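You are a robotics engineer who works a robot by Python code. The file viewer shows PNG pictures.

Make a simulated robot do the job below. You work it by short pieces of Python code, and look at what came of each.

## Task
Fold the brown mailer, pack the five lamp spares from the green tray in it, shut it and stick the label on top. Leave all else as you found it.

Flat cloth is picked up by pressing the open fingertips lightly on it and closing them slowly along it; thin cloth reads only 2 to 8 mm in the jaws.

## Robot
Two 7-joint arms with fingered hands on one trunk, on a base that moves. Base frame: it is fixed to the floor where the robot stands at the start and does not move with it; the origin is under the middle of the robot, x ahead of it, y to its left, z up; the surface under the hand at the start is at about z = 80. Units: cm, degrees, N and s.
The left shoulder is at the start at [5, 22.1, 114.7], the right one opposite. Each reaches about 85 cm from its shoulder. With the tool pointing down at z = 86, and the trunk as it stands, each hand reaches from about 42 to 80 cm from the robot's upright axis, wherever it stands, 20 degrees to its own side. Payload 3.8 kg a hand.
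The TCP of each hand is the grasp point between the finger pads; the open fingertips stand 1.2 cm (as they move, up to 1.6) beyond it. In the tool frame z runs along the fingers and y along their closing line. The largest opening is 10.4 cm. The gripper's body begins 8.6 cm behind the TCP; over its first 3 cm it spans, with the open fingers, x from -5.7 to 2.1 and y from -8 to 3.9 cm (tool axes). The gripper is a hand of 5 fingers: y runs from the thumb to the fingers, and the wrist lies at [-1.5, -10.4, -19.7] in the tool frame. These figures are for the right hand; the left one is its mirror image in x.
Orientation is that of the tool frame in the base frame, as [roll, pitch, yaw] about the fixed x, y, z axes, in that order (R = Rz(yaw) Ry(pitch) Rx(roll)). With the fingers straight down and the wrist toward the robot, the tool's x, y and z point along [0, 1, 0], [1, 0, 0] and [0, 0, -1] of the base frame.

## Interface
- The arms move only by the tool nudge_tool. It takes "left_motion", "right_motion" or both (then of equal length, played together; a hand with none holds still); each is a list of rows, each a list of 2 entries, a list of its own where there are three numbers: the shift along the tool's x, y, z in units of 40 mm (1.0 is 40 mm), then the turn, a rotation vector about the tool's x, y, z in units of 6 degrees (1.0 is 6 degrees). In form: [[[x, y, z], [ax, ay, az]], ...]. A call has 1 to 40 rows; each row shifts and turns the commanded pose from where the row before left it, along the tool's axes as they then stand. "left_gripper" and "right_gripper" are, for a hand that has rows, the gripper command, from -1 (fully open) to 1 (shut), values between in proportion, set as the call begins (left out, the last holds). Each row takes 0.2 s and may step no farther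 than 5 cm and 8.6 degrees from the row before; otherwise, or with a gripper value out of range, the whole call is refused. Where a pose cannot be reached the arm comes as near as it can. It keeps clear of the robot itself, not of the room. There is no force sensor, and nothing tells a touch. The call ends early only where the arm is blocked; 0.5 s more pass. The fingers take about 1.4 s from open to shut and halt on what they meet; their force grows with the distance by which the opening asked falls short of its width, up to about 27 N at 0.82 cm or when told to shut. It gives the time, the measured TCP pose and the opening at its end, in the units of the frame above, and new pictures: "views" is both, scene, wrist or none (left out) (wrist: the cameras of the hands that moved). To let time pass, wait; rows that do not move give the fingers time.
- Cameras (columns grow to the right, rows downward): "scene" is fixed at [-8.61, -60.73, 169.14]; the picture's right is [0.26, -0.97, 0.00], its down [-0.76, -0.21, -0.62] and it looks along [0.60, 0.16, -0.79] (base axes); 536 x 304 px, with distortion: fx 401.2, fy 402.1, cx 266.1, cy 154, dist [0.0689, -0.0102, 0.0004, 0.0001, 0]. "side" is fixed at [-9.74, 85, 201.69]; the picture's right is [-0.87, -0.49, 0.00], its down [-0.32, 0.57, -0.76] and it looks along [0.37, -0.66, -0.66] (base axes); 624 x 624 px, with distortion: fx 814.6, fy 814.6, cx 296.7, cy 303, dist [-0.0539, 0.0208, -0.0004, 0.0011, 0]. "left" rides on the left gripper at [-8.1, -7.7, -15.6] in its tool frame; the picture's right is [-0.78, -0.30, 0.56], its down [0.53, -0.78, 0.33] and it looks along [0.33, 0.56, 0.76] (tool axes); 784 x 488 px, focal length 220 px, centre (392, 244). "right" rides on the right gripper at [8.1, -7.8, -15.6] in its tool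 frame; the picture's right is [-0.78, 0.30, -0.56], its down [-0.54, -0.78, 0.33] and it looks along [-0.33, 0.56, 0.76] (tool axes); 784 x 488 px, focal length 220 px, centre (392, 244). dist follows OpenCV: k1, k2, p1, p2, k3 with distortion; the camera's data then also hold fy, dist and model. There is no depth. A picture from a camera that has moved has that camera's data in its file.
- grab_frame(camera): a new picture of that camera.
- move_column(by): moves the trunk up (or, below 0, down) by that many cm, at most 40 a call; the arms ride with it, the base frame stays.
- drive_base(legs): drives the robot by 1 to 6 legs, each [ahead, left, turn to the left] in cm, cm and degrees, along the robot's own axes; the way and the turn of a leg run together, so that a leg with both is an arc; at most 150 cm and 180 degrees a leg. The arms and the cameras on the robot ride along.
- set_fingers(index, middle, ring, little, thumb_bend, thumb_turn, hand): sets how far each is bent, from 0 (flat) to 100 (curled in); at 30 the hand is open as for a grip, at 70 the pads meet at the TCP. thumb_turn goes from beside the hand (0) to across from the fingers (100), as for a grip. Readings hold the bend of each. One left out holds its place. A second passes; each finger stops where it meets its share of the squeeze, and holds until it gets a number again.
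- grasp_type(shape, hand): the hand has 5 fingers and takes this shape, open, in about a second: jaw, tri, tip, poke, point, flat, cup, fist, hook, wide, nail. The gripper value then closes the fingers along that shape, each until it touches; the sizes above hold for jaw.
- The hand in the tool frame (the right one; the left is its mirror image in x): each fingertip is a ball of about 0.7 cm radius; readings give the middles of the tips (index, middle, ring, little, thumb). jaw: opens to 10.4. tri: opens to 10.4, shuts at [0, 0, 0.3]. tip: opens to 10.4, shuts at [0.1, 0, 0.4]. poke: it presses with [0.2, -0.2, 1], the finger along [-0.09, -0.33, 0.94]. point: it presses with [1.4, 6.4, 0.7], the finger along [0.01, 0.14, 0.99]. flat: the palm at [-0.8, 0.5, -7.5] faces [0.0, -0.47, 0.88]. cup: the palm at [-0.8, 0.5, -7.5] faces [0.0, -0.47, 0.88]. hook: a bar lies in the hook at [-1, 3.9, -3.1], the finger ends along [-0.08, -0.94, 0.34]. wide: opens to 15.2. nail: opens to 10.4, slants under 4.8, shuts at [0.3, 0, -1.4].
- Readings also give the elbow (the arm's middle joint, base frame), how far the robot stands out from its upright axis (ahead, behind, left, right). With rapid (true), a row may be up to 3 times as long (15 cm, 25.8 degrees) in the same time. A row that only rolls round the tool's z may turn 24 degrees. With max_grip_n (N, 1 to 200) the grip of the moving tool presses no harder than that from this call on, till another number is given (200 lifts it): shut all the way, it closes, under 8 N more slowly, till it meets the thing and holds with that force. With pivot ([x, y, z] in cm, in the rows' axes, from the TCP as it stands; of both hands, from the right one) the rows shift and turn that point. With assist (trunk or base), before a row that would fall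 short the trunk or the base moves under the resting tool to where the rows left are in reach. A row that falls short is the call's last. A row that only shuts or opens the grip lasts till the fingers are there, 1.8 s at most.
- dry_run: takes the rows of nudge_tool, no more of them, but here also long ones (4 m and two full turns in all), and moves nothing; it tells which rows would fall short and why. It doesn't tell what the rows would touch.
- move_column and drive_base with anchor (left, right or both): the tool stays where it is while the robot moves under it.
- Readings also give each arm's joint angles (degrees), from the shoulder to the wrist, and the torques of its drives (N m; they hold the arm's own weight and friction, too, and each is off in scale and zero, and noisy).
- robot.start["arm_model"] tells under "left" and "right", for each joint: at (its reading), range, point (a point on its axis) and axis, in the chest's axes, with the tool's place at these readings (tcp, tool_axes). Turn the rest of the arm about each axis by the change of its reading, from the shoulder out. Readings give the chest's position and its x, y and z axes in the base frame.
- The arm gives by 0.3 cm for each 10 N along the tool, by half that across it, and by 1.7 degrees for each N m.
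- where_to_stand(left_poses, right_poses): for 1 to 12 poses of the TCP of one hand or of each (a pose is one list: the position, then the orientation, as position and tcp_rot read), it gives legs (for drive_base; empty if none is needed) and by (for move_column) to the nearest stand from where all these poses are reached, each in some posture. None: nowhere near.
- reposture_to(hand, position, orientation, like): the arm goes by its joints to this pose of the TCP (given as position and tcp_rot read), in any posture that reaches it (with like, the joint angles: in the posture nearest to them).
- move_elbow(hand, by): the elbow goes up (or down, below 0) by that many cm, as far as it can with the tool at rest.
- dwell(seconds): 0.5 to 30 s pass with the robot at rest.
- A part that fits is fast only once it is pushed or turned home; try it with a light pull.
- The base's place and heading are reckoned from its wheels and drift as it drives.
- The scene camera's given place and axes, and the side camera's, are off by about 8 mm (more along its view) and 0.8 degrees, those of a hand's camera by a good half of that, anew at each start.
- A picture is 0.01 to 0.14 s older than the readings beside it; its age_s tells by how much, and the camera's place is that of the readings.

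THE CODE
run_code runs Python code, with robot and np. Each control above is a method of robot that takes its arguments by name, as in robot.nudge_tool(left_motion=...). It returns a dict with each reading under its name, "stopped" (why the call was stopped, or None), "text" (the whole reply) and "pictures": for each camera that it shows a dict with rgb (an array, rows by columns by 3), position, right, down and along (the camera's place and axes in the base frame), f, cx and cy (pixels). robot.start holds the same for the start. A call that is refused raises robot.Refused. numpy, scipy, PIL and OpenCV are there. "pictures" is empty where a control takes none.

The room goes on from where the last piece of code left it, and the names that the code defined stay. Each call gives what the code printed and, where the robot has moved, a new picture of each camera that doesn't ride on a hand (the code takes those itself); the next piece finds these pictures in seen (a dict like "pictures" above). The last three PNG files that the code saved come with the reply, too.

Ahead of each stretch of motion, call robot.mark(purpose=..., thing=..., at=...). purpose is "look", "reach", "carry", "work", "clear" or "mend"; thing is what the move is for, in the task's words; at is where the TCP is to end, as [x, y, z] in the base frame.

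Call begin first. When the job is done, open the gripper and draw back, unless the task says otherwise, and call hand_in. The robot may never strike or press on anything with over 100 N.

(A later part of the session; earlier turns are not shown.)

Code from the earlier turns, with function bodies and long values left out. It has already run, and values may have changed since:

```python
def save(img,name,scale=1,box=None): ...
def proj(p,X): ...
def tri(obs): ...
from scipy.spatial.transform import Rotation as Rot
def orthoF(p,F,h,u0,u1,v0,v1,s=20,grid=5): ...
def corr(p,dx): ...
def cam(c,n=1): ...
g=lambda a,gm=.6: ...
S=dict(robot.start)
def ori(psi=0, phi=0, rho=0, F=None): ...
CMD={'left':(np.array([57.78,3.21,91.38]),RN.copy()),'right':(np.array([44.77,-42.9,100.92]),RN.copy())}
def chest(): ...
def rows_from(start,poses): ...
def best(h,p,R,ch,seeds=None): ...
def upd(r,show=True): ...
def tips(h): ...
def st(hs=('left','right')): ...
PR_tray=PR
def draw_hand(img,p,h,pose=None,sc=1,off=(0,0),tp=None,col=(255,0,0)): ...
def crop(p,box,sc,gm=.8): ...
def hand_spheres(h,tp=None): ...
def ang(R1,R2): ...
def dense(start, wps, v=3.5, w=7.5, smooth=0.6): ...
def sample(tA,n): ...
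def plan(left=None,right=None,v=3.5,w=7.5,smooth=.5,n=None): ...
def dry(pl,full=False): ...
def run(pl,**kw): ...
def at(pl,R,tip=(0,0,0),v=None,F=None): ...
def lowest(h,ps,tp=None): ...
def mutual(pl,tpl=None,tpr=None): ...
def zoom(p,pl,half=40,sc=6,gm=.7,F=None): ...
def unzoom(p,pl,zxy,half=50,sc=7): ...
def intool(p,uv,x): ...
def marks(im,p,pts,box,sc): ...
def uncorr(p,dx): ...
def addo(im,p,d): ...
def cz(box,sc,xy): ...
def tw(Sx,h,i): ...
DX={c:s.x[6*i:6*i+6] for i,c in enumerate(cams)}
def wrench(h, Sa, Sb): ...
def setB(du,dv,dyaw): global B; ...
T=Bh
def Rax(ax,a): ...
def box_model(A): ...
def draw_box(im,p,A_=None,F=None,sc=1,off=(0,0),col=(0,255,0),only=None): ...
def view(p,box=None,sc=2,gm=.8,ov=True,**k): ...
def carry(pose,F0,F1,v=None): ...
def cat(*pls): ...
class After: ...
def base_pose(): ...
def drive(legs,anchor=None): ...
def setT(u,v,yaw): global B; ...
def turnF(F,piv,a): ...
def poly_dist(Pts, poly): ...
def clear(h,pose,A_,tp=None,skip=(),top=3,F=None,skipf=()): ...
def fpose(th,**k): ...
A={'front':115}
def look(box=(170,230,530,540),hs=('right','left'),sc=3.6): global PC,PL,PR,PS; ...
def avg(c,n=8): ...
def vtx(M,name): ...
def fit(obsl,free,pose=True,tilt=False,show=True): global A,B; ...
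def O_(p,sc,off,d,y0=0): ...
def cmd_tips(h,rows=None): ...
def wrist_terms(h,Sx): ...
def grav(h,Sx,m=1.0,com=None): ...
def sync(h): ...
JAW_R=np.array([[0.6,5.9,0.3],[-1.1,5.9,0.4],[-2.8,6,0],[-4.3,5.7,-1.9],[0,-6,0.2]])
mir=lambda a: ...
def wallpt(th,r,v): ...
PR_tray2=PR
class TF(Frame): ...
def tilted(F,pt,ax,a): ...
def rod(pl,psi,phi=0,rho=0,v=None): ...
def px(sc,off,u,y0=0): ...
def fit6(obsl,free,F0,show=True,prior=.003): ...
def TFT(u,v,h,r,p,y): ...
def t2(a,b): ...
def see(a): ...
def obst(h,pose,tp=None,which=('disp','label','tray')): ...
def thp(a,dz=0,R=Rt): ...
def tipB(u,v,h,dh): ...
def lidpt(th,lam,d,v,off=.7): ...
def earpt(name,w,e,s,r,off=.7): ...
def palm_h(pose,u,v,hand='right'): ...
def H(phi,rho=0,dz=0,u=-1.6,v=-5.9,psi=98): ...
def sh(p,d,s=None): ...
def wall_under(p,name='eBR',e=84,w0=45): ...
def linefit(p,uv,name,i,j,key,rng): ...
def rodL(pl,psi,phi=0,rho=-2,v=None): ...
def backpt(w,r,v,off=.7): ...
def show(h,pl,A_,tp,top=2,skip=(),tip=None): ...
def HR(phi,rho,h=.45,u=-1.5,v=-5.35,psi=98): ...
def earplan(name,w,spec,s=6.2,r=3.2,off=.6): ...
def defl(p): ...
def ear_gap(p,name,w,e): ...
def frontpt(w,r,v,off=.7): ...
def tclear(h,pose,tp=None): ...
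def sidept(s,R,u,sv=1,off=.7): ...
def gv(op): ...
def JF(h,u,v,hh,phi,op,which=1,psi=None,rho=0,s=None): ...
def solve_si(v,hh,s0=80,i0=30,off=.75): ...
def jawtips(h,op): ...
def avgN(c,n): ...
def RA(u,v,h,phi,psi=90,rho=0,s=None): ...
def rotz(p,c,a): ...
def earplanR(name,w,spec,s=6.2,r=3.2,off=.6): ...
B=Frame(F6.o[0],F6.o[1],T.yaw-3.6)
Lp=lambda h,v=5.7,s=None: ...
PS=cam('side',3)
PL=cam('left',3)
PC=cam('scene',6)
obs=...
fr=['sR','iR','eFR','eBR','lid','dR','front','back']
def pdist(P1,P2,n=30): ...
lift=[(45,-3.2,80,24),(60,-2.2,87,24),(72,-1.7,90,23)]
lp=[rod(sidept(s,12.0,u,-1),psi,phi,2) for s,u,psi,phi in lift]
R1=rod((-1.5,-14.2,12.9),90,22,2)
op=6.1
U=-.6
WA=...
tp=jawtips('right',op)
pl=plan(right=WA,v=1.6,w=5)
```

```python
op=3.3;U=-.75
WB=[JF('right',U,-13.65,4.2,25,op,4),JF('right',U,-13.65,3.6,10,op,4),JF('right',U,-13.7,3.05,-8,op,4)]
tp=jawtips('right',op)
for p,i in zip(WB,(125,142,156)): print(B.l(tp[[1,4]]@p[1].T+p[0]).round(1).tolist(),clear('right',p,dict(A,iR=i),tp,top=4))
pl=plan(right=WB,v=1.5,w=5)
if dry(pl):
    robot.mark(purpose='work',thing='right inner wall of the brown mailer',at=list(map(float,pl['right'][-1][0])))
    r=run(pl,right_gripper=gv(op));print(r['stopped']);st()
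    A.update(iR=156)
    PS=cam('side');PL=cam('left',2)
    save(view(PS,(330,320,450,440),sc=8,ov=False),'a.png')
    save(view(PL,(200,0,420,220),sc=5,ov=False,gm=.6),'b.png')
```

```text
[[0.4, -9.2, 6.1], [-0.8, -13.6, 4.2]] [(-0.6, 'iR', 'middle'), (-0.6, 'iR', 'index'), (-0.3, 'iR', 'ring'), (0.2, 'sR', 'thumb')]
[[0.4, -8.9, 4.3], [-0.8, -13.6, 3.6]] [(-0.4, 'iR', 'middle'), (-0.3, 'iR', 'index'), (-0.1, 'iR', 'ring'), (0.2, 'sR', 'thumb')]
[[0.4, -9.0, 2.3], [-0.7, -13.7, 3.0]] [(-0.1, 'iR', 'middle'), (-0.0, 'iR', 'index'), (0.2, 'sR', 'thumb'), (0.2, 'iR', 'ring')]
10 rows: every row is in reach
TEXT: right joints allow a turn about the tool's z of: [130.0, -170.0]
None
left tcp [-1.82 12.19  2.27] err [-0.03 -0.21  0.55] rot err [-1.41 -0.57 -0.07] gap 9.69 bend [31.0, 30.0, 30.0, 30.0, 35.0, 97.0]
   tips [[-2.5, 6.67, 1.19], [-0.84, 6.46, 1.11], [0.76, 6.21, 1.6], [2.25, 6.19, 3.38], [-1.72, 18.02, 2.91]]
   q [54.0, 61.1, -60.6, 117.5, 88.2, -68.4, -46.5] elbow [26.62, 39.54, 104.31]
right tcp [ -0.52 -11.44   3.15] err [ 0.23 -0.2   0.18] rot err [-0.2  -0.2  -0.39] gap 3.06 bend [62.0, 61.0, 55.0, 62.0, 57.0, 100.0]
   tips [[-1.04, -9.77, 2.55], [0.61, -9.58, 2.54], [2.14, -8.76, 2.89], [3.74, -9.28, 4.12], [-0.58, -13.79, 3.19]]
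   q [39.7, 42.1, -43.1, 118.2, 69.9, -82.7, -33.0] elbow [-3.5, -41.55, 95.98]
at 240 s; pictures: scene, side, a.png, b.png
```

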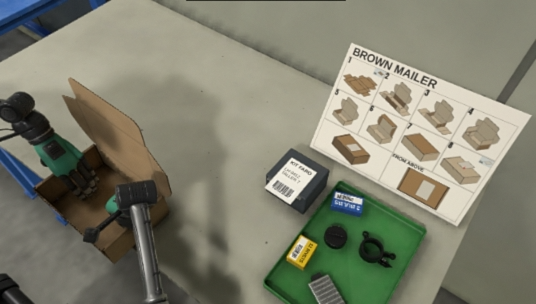

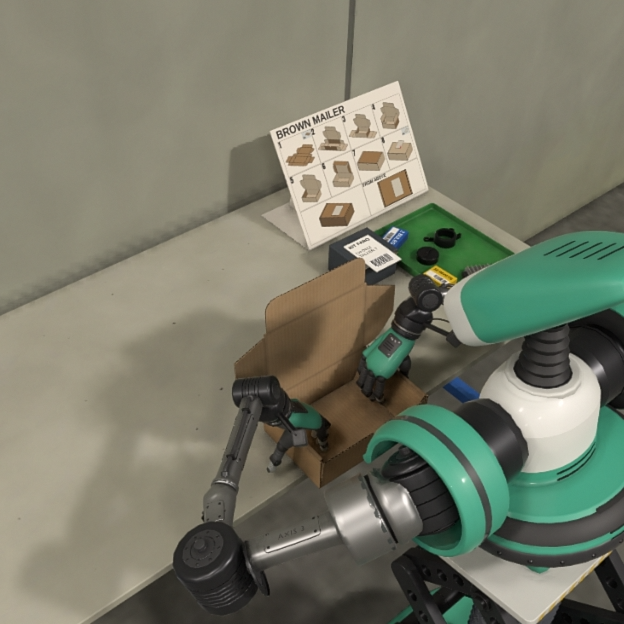

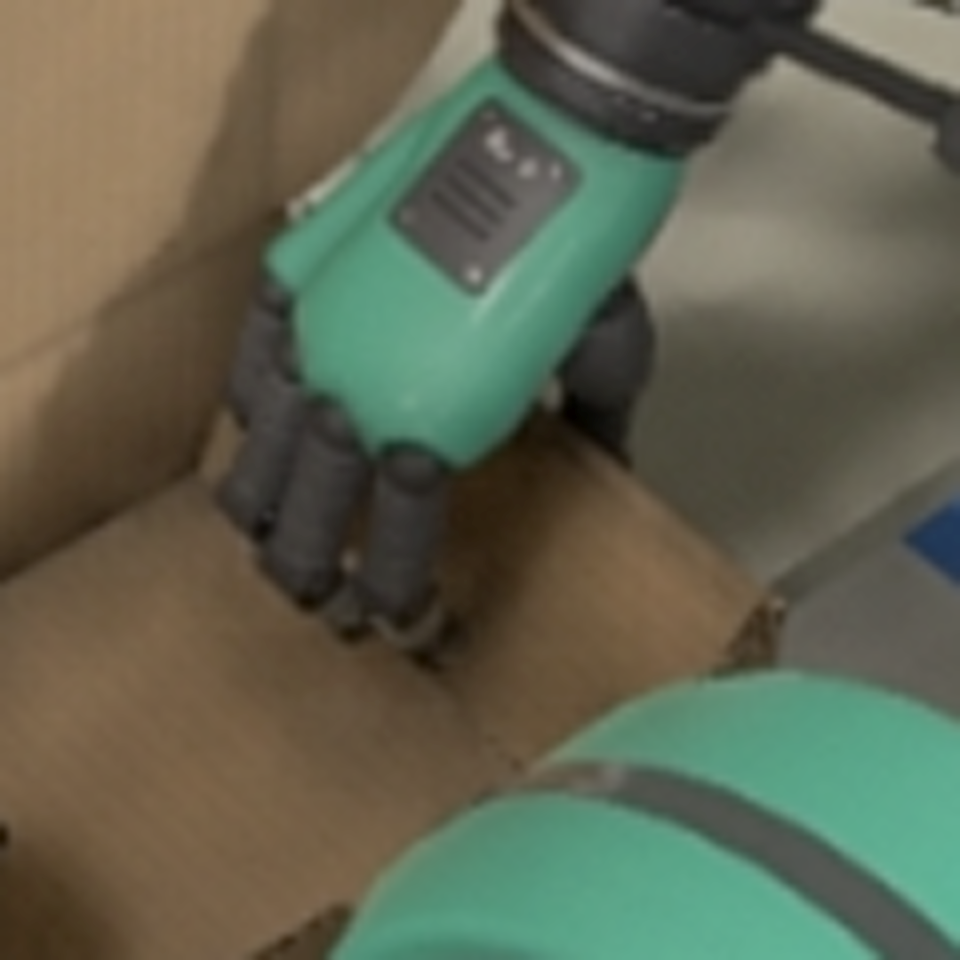

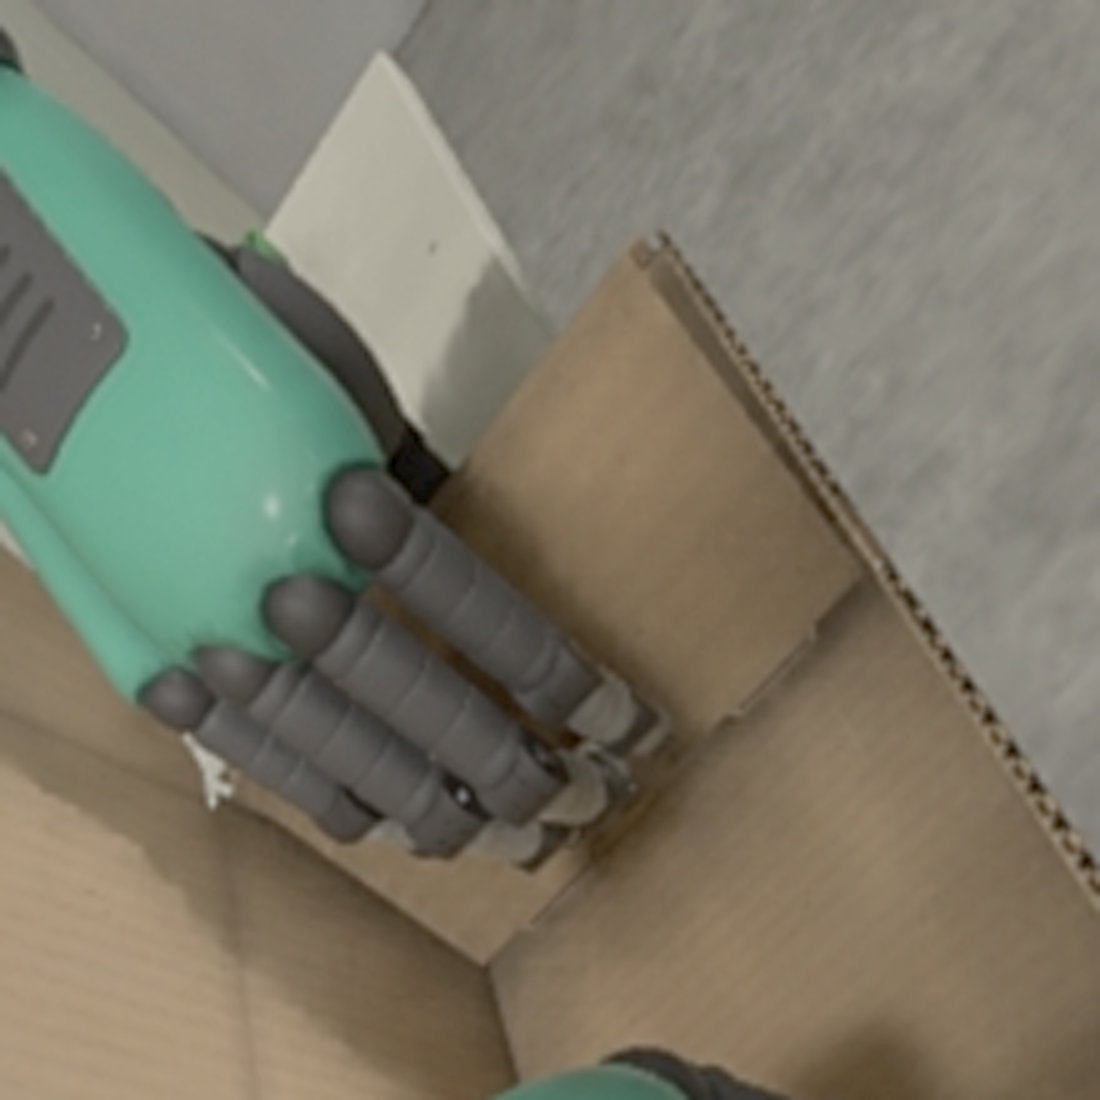

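```python
P3=(B.w([U,-12.42,3.6]),ori(90,-5,0))
Pm=(B.w([U,-11.6,3.35]),ori(90,-7,0))
p2=plan(right=[Pm,P3],v=.45,w=3,smooth=.25)
p2['right']+=[P3]*3
robot.mark(purpose='work',thing='right inner wall of the brown mailer',at=list(map(float,P3[0])))
r=run(p2,right_gripper=1,max_grip_n=22);print(r['stopped']);st()
PS=cam('side');PL=cam('left',2);PR=cam('right',2)
save(view(PS,(330,320,450,440),sc=8,ov=False),'a.png')
save(view(PL,(200,0,420,220),sc=5,ov=False,gm=.6),'b.png')
save(view(PR,(270,170,490,340),sc=5,ov=False,gm=.6),'c.png')
```

```text
TEXT: right joints allow a turn about the tool's z of: [110.0, -160.0]
None
left tcp [-1.55 12.37  2.38] err [ 0.24 -0.02  0.66] rot err [-1.51 -0.57  0.03] gap 9.63 bend [31.0, 30.0, 30.0, 30.0, 35.0, 97.0]
   tips [[-2.23, 6.85, 1.31], [-0.6, 6.52, 1.25], [1.04, 6.39, 1.72], [2.53, 6.38, 3.5], [-1.46, 18.2, 3.01]]
   q [54.0, 61.2, -60.5, 117.5, 88.4, -68.4, -46.7] elbow [26.61, 39.5, 104.43]
right tcp [ -0.57 -12.49   3.52] err [ 0.18 -0.07 -0.08] rot err [-0.3   0.3   0.11] gap 1.08 bend [69.0, 69.0, 65.0, 70.0, 65.0, 100.0]
   tips [[-1.2, -11.52, 3.09], [0.48, -11.5, 3.1], [2.14, -10.99, 3.53], [3.68, -11.42, 4.57], [-0.65, -13.39, 3.46]]
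   q [37.2, 45.2, -39.9, 118.9, 74.2, -80.5, -36.3] elbow [-5.03, -42.28, 96.7]
at 243 s; pictures: scene, side, a.png, b.png, c.png
```

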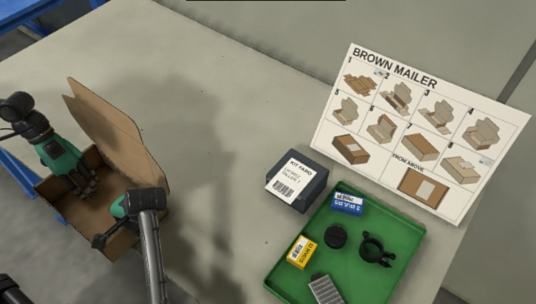

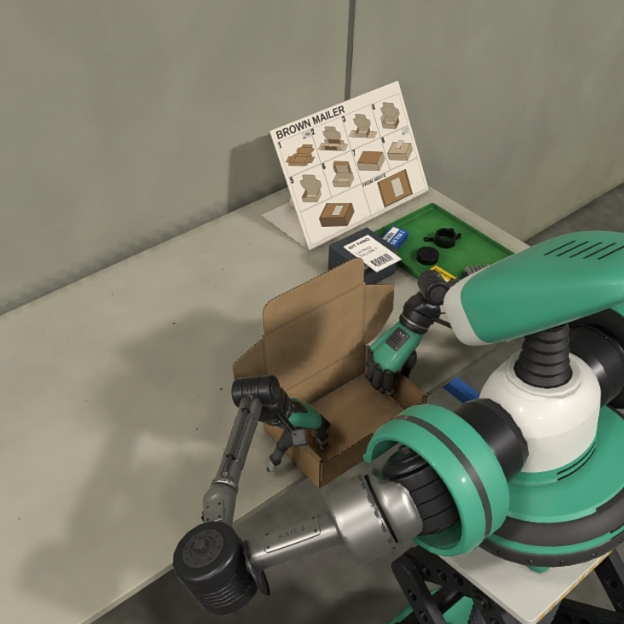

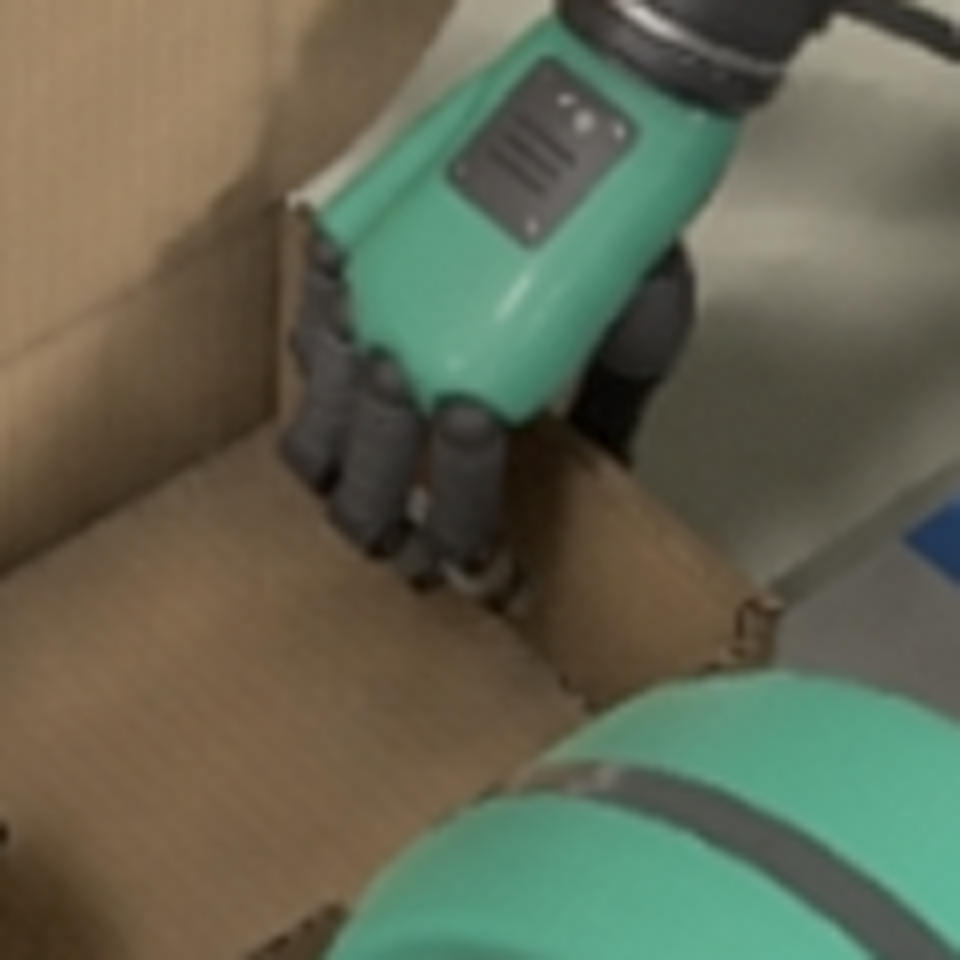

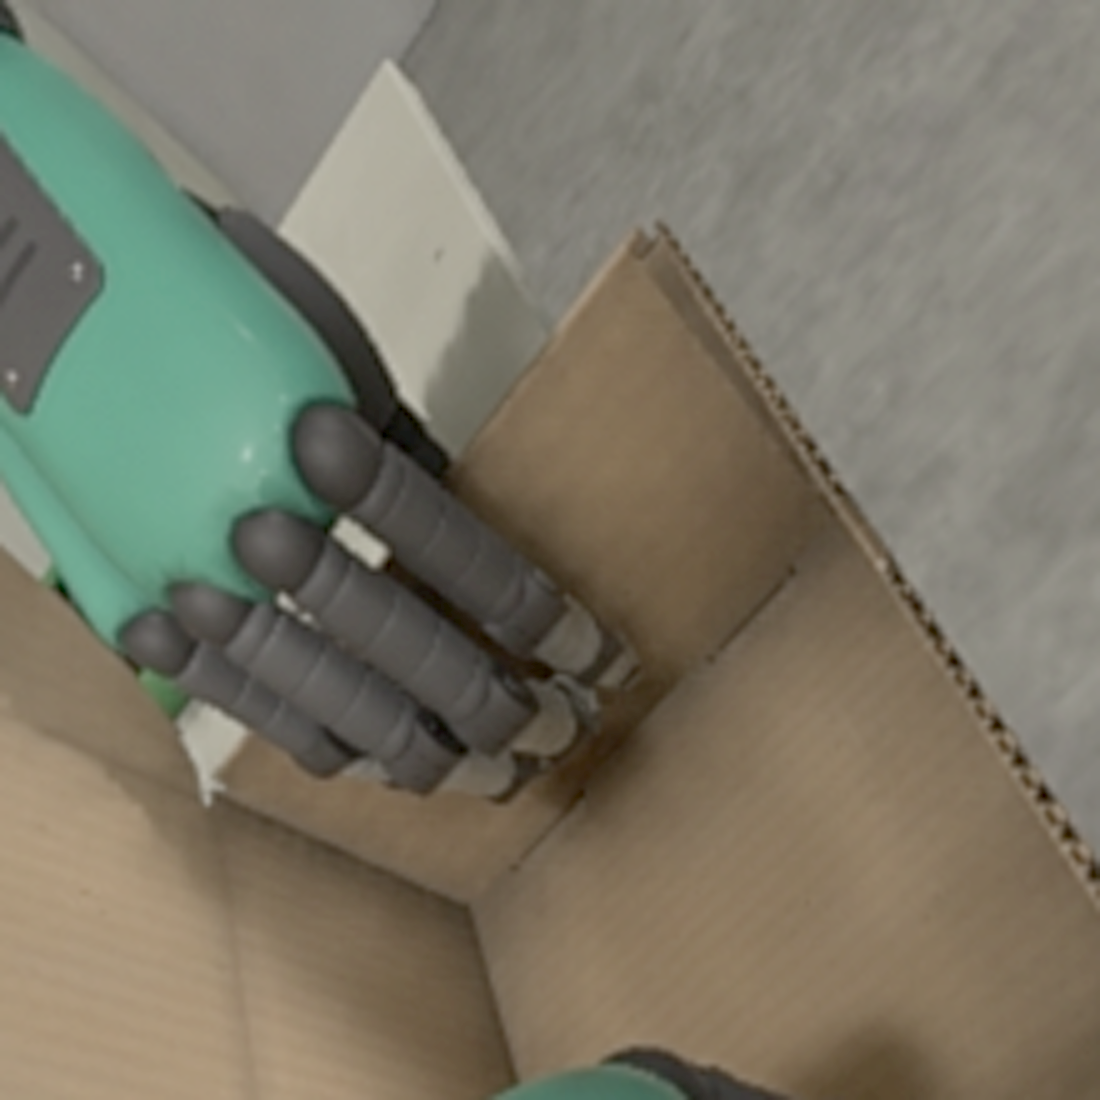

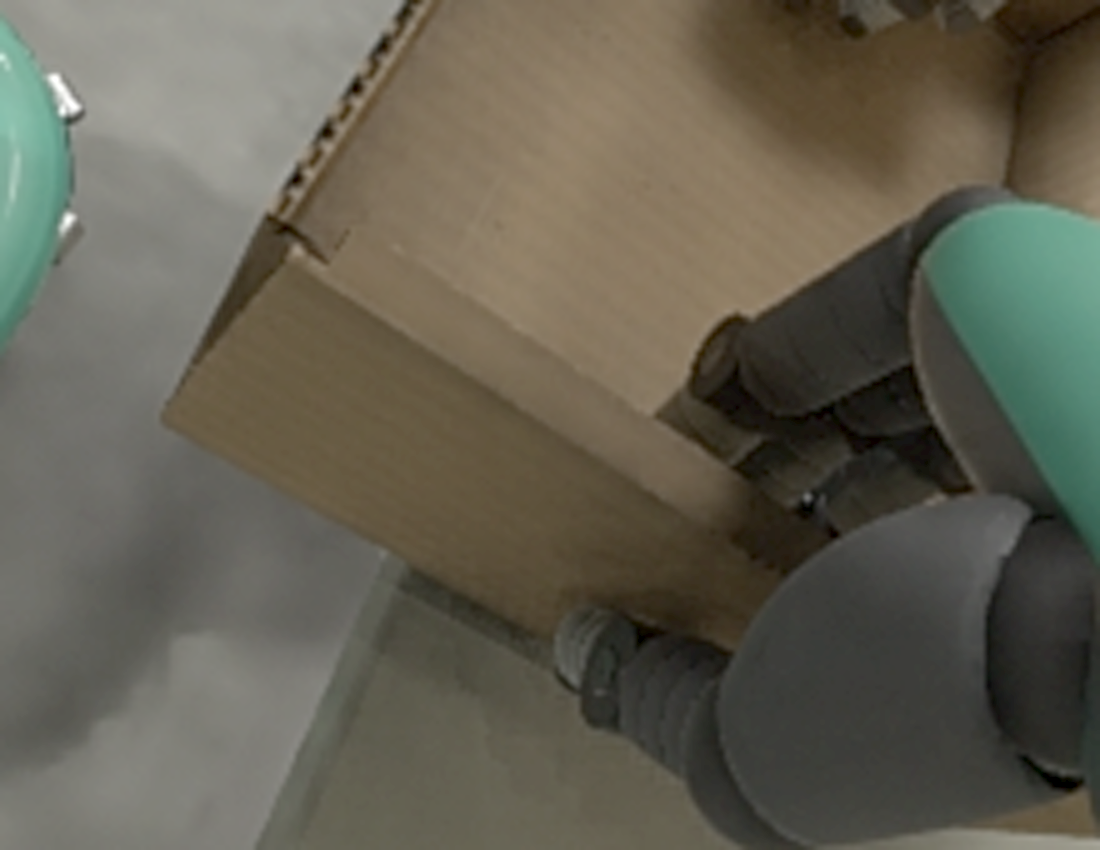

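```python
PL0=PL
P4=(B.w([U,-12.45,2.25]),ori(90,-16,0))
p2=plan(right=[P4],v=.35,w=3,smooth=.3)
if dry(p2):
    robot.mark(purpose='work',thing='right inner wall of the brown mailer',at=list(map(float,P4[0])))
    r=run(p2);print(r['stopped']);st()
    PL=cam('left',2)
    save(np.hstack([view(p,(270,30,390,200),sc=5.4,ov=False,gm=.6) for p in (PL0,PL)]),'b.png')
    PC=cam('scene',6);PS=cam('side',3)
    save(view(PC,(250,160,440,304),sc=6.6,ov=False,gm=.7),'c.png')
    save(view(PS,(320,190,540,310),sc=5.8,ov=False,gm=.7),'a.png')
```

```text
6 rows: every row is in reach
TEXT: right joints allow a turn about the tool's z of: [100.0, -170.0]
None
left tcp [-1.71 12.23  2.26] err [ 0.08 -0.17  0.54] rot err [-1.51 -0.57  0.13] gap 9.68 bend [31.0, 30.0, 30.0, 30.0, 35.0, 97.0]
   tips [[-2.37, 6.7, 1.19], [-0.69, 6.43, 1.13], [0.9, 6.25, 1.6], [2.39, 6.25, 3.38], [-1.62, 18.06, 2.89]]
   q [54.0, 61.1, -60.6, 117.4, 88.1, -68.4, -46.5] elbow [26.99, 39.5, 104.13]
right tcp [ -0.5  -12.29   2.79] err [0.25 0.16 0.54] rot err [ 0.5  -0.2   0.01] gap 0.95 bend [71.0, 71.0, 69.0, 71.0, 65.0, 100.0]
   tips [[-1.13, -11.7, 2.37], [0.59, -11.47, 2.61], [2.21, -11.23, 2.58], [3.66, -11.34, 3.81], [-0.55, -13.51, 2.91]]
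   q [43.4, 40.4, -46.8, 117.3, 66.1, -88.7, -30.3] elbow [-1.85, -41.45, 96.61]
at 249 s; pictures: scene, side, b.png, c.png, a.png
```

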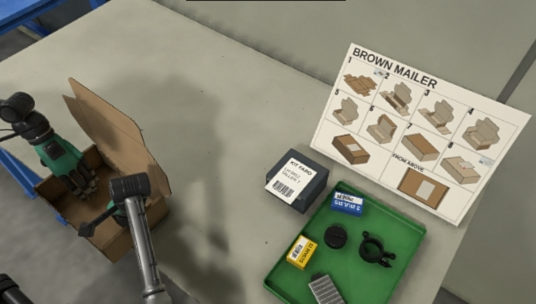

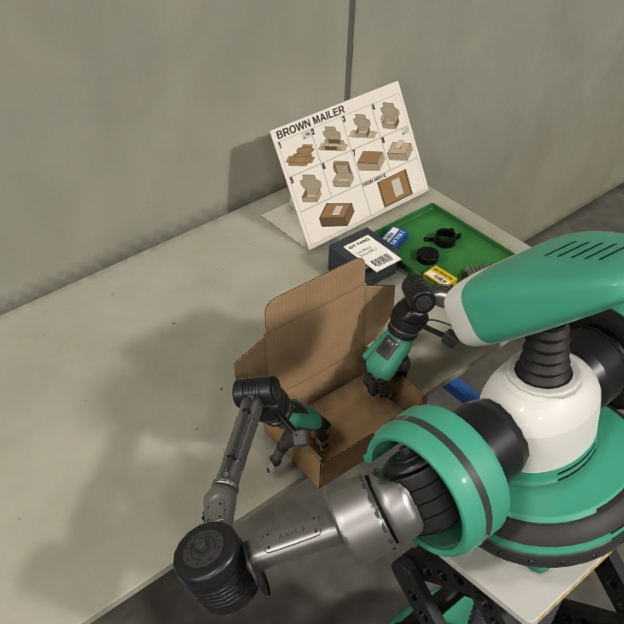

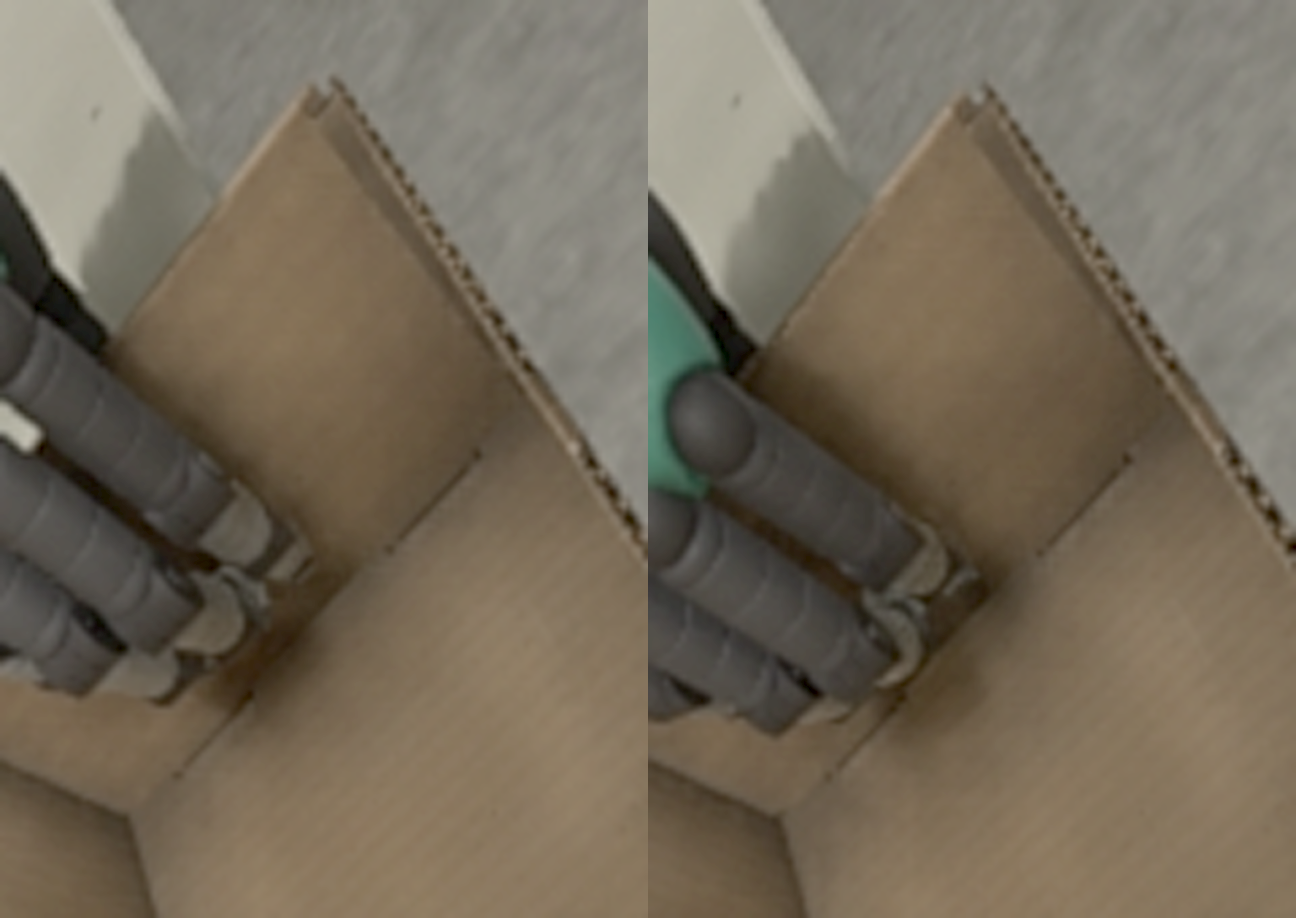

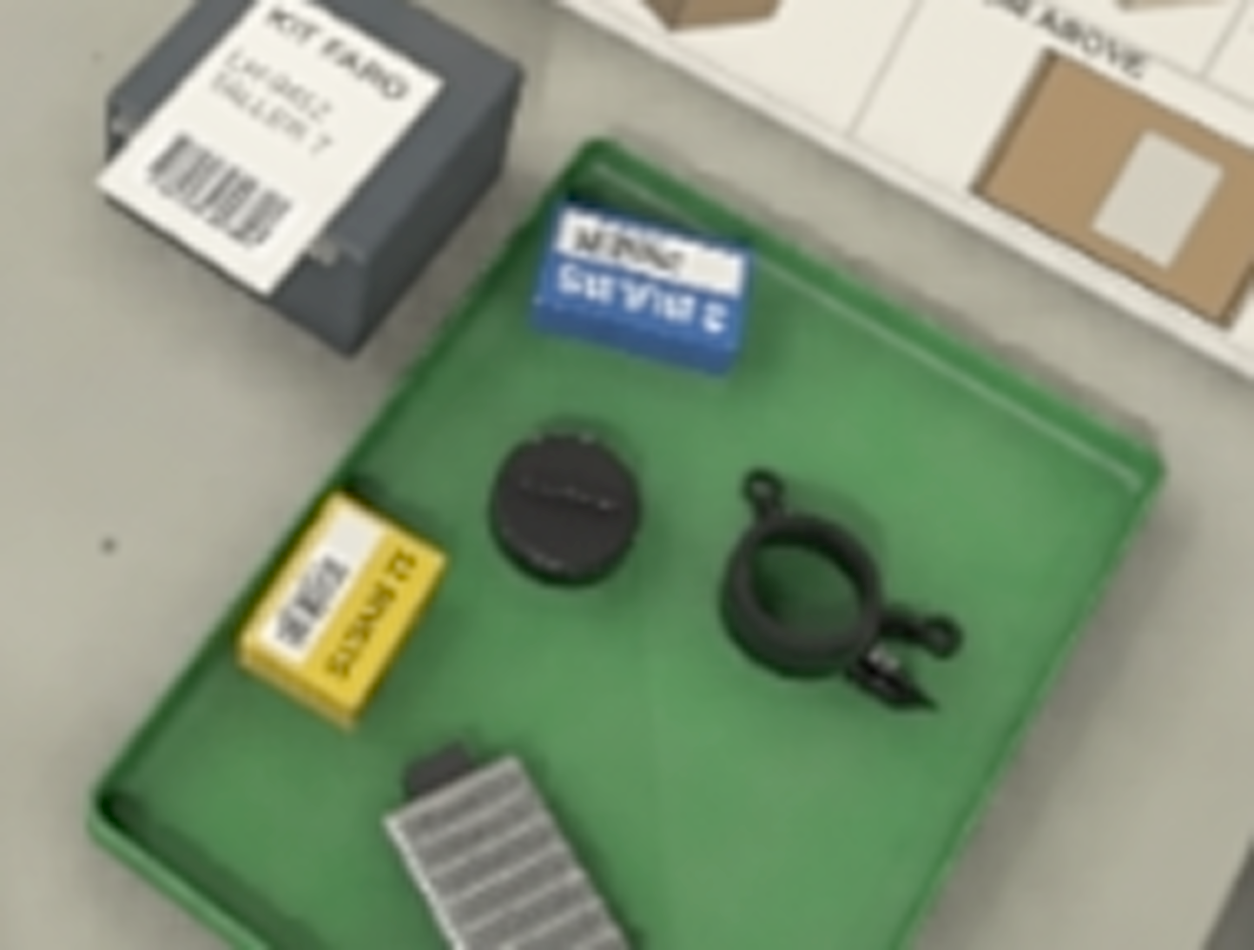

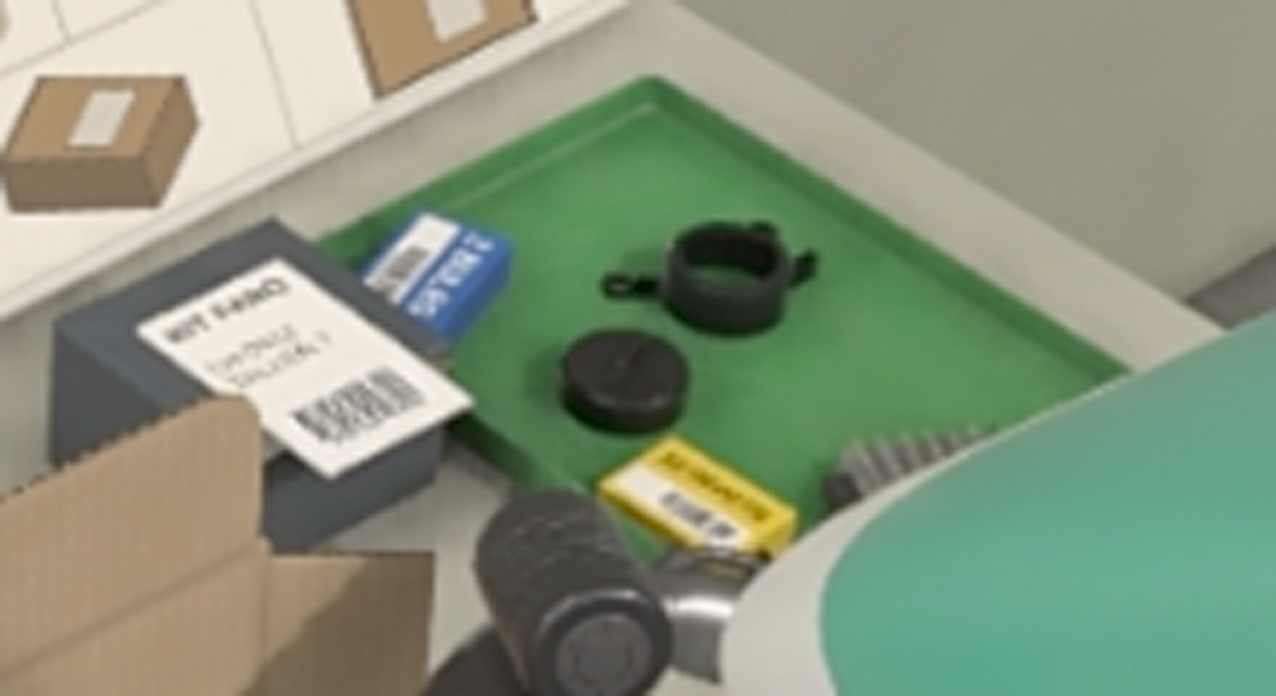

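```python
A.update(sR=90,iR=180,eFR=90,eBR=90)
print(robot.start['pictures'].keys())
PS0=corr(robot.start['pictures']['side'],DX['side'])
save(view(PS0,(370,190,540,320),sc=7.4,ov=False,gm=.7),'a.png')
for n,p in(('b',PR_tray),('c',PR_tray2)):
    u=proj(p,T.w([10,-52,1]));print(u,T.l(p['position']))
    x,y=int(u[0]),int(u[1]);bx=(max(0,x-110),max(0,y-90),min(784,x+110),min(488,y+90));print(bx)
    save(view(p,bx,sc=5.6,ov=False,gm=.7),n+'.png')
```

```text
dict_keys(['scene', 'right', 'left', 'side'])
[429.92 423.54] [ -1.2  -19.59  36.62]
(319, 333, 539, 488)
[503.98 447.75] [-14.8  -36.61  19.8 ]
(393, 357, 613, 488)
at 249 s; pictures: a.png, b.png, c.png
```

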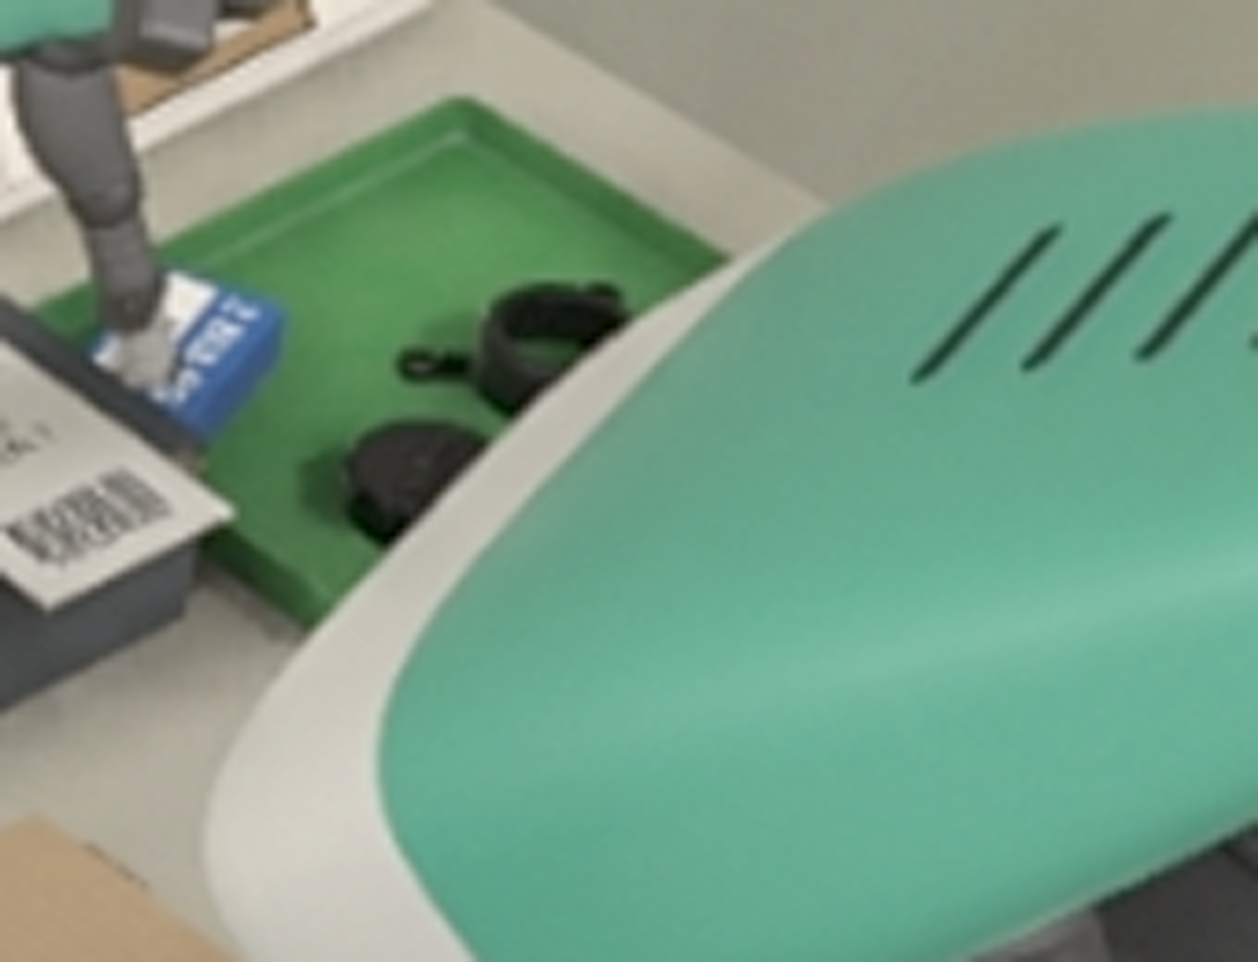

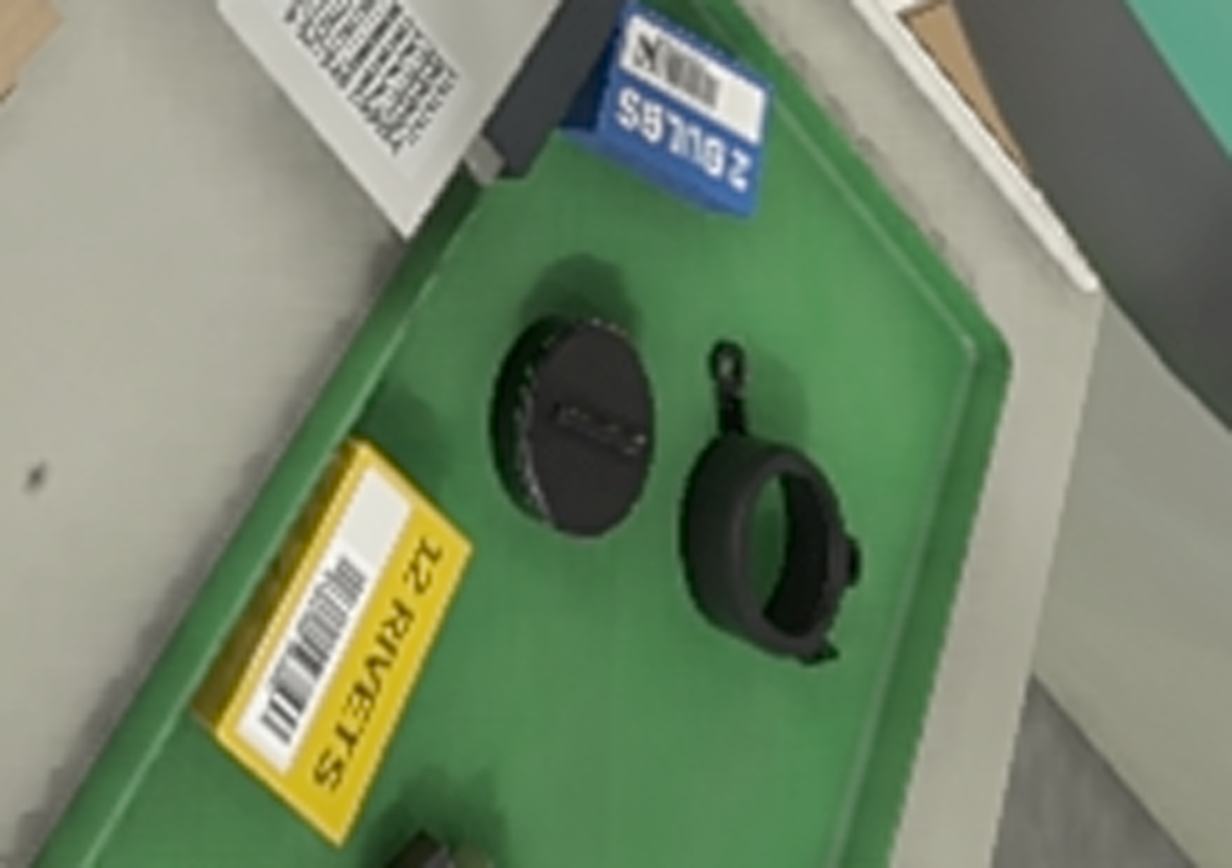

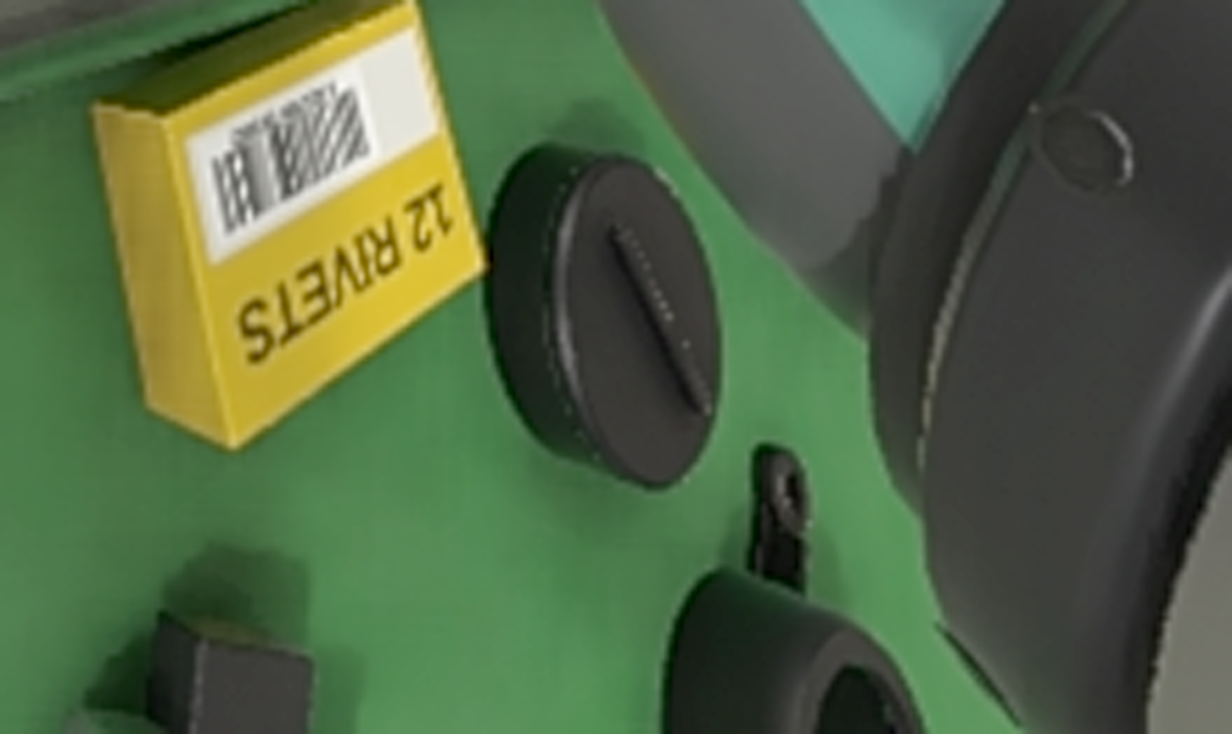

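```python
def U_(off,sc,xy): return (off[0]+xy[0]/sc-.5,off[1]+xy[1]/sc-.5)
C_=lambda xy:(PC,U_((250,160),6.6,xy));S_=lambda xy:(PS,U_((320,190),5.8,xy));R1_=lambda xy:(PR_tray,U_((319,333),5.6,xy));R2_=lambda xy:(PR_tray2,U_((393,357),5.6,xy))
pts={'Y1':[C_((338,492)),S_((598,487)),R1_((360,438))],'Y2':[C_((450,557)),S_((672,435)),R1_((474,547)),R2_((487,265))],'Y3':[C_((350,712)),S_((797,510)),R1_((340,845)),R2_((235,450))],'Y4':[C_((240,640)),R1_((217,732)),R2_((163,117))],
'Y4b':[C_((238,662)),R1_((193,712)),R2_((93,105))],'Y3b':[C_((350,730)),R2_((147,405))],
'B1':[C_((560,203)),R1_((632,2))],'B2':[C_((755,245)),S_((425,212)),R1_((773,87))],'B3':[C_((738,338)),S_((512,238)),R1_((750,213))],'B4':[C_((540,295)),R1_((597,130))],
'cap':[C_((566,497)),S_((626,367)),R1_((588,428)),R2_((640,320))],'ring':[C_((802,580)),S_((728,252)),R1_((786,548))],
'eye1':[C_((763,487)),S_((620,285)),R1_((728,368)),R2_((785,488))],'eye2':[C_((940,636)),S_((762,228))],'pin':[C_((937,707)),S_((815,262))],
'trayFR':[C_((1165,462)),S_((650,75)),R1_((1008,350))]}
IT={}
for k,o in pts.items():
    X,e=tri(o);IT[k]=T.l(X);print(k,T.l(X).round(2),np.round(e,2))
im=[g(orthoF(p,T,2.6,-12,30,-70,-36,s=18),.7) for p in (PC,PR_tray)]
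save(np.hstack(im),'a.png')
```

```text
Y1 [  5.79 -41.82   2.28] [0.16 0.14 0.17]
Y2 [  6.   -46.37   2.47] [0.12 0.13 0.17 0.05]
Y3 [ -0.6  -46.61   2.55] [0.09 0.15 0.11 0.07]
Y4 [ -0.82 -42.23   2.56] [0.06 0.1  0.1 ]
Y4b [ -0.92 -42.3    1.  ] [0.06 0.21 0.2 ]
Y3b [ -0.51 -46.64   0.5 ] [0.08 0.08]
B1 [ 20.72 -42.21   3.07] [0.05 0.05]
B2 [ 23.29 -49.09   2.81] [0.34 0.26 0.12]
B3 [ 19.32 -50.42   2.87] [0.31 0.09 0.23]
B4 [ 16.82 -43.6    2.79] [0.13 0.13]
cap [ 10.53 -48.55   2.15] [0.2  0.15 0.1  0.22]
ring [ 12.44 -56.58   2.98] [0.05 0.15 0.14]
eye1 [ 15.81 -53.81   0.86] [0.15 0.09 0.09 0.07]
eye2 [ 14.5  -61.29   1.03] [0.04 0.04]
pin [ 12.39 -62.36   0.07] [0.13 0.13]
trayFR [ 24.63 -64.85   2.12] [0.07 0.05 0.11]
at 249 s; pictures: a.png
```

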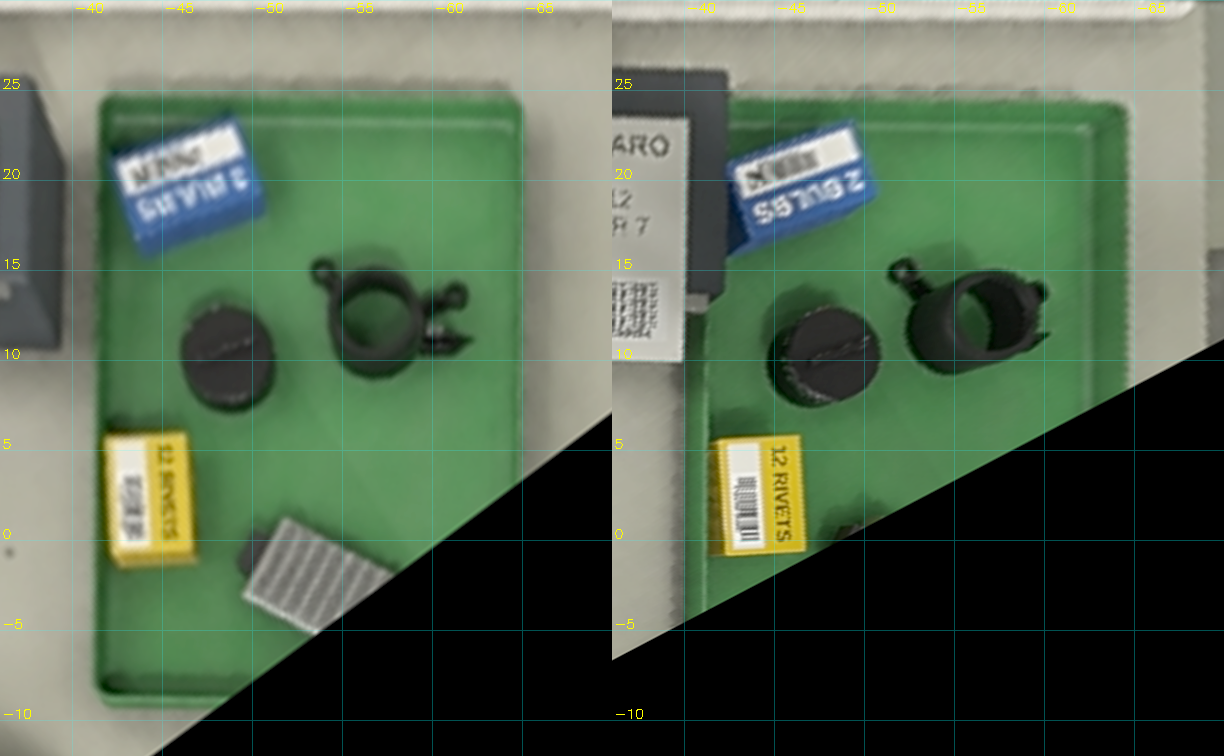

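```python
def rpy(R): return Rot.from_matrix(R).as_euler('xyz',degrees=True)
def PT(u,v,h,psi,phi=0,rho=0,s=None): return at((u,v,h),ori(psi,phi,rho,T),(0,0,0),s,T)
poses=[PT(20,-45,2,20,8),PT(12.4,-56.6,2,-10,0),PT(10.5,-48.5,1.6,0,0),PT(2.6,-44,1.6,0,0),PT(-3,-54,1.6,-25,0),PT(-6,-2,2,30,0),PT(-6,-16,2,10,0),PT(-10,-10,2,60,0),PT(20,-45,14,20,8)]
for d in [(0,0),(6.8,-12.5),(6.8,-15)]:
    dw=T.R@np.array([d[0],d[1],0.]);ok=[]
    for p in poses:
        r=robot.where_to_stand(right_poses=[list(map(float,np.r_[p[0]-dw,rpy(p[1])]))])
        ok.append((r.get('legs'),r.get('by')))
    print(d,ok)
```

```text
(0, 0) [([[15.0, 0.0, 0.0]], -10.0), ([[7.5, -7.5, 0.0]], -10.0), ([[7.5, -7.5, 0.0]], 0.0), ([], 0.0), ([], 0.0), ([], 0.0), ([], 0.0), ([], 0.0), ([[15.0, -7.5, 0.0]], 0.0)]
(6.8, -12.5) [([[7.5, 0.0, 0.0]], 0.0), ([], -10.0), ([], 0.0), ([], 0.0), ([], 0.0), ([], 0.0), ([], 0.0), ([], 0.0), ([[7.5, 0.0, 0.0]], 0.0)]
(6.8, -15) [([], -10.0), ([], -10.0), ([], 0.0), ([], 0.0), ([], 0.0), ([], 0.0), ([], 0.0), ([], 0.0), ([[7.5, 0.0, 0.0]], 0.0)]
at 254 s; pictures: scene, side
```

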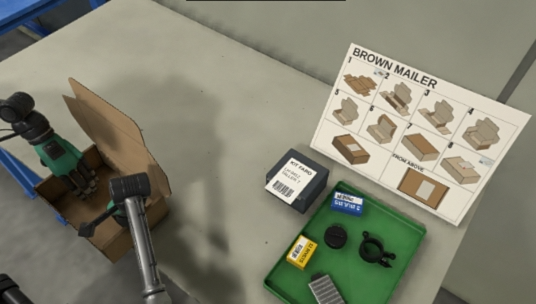

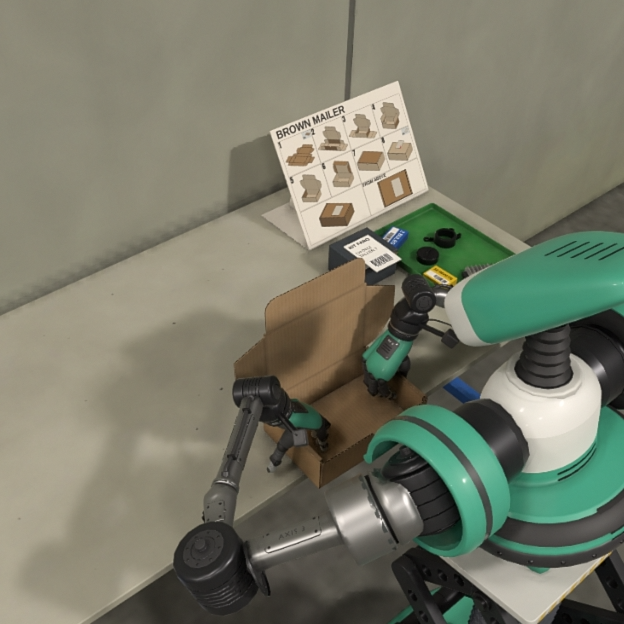

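```python
def drys(h,ps,d=(0,0)):
    dw=T.R@np.array([d[0],d[1],0.])
    r=robot.dry_run(**{h+'_motion':rows_from(CMD[h],[(p[0]-dw,p[1]) for p in ps])})
    return ' | '.join(l for l in r['text'].split('\n') if 'fingertips' not in l)
for d in [(6.8,-12.5),(9,-12.5),(11,-11),(13,-9),(9,-16)]:
    pre=[PT(-10+d[0],-22+d[1],18,70),PT(0,-45,16,30)]
    print(d,drys('right',pre+[PT(20,-45,9,20,8),PT(20,-45,2,20,8)],d))
print(S['chest position'],S['trunk travel left (down, up)'],S['stands out'],T.l(np.array(S['chest position'])))
```

```text
(6.8, -12.5) every row is in reach
(9, -12.5) every row is in reach
(11, -11) every row is in reach
(13, -9) every row is in reach
(9, -16) every row is in reach
[-5.9, 2.5, 115.33] [-22.5, 23.1] [45.6, 38.3, 53.9, 47.0] [-54.66  -0.54  35.33]
at 257 s; pictures: scene, side
```

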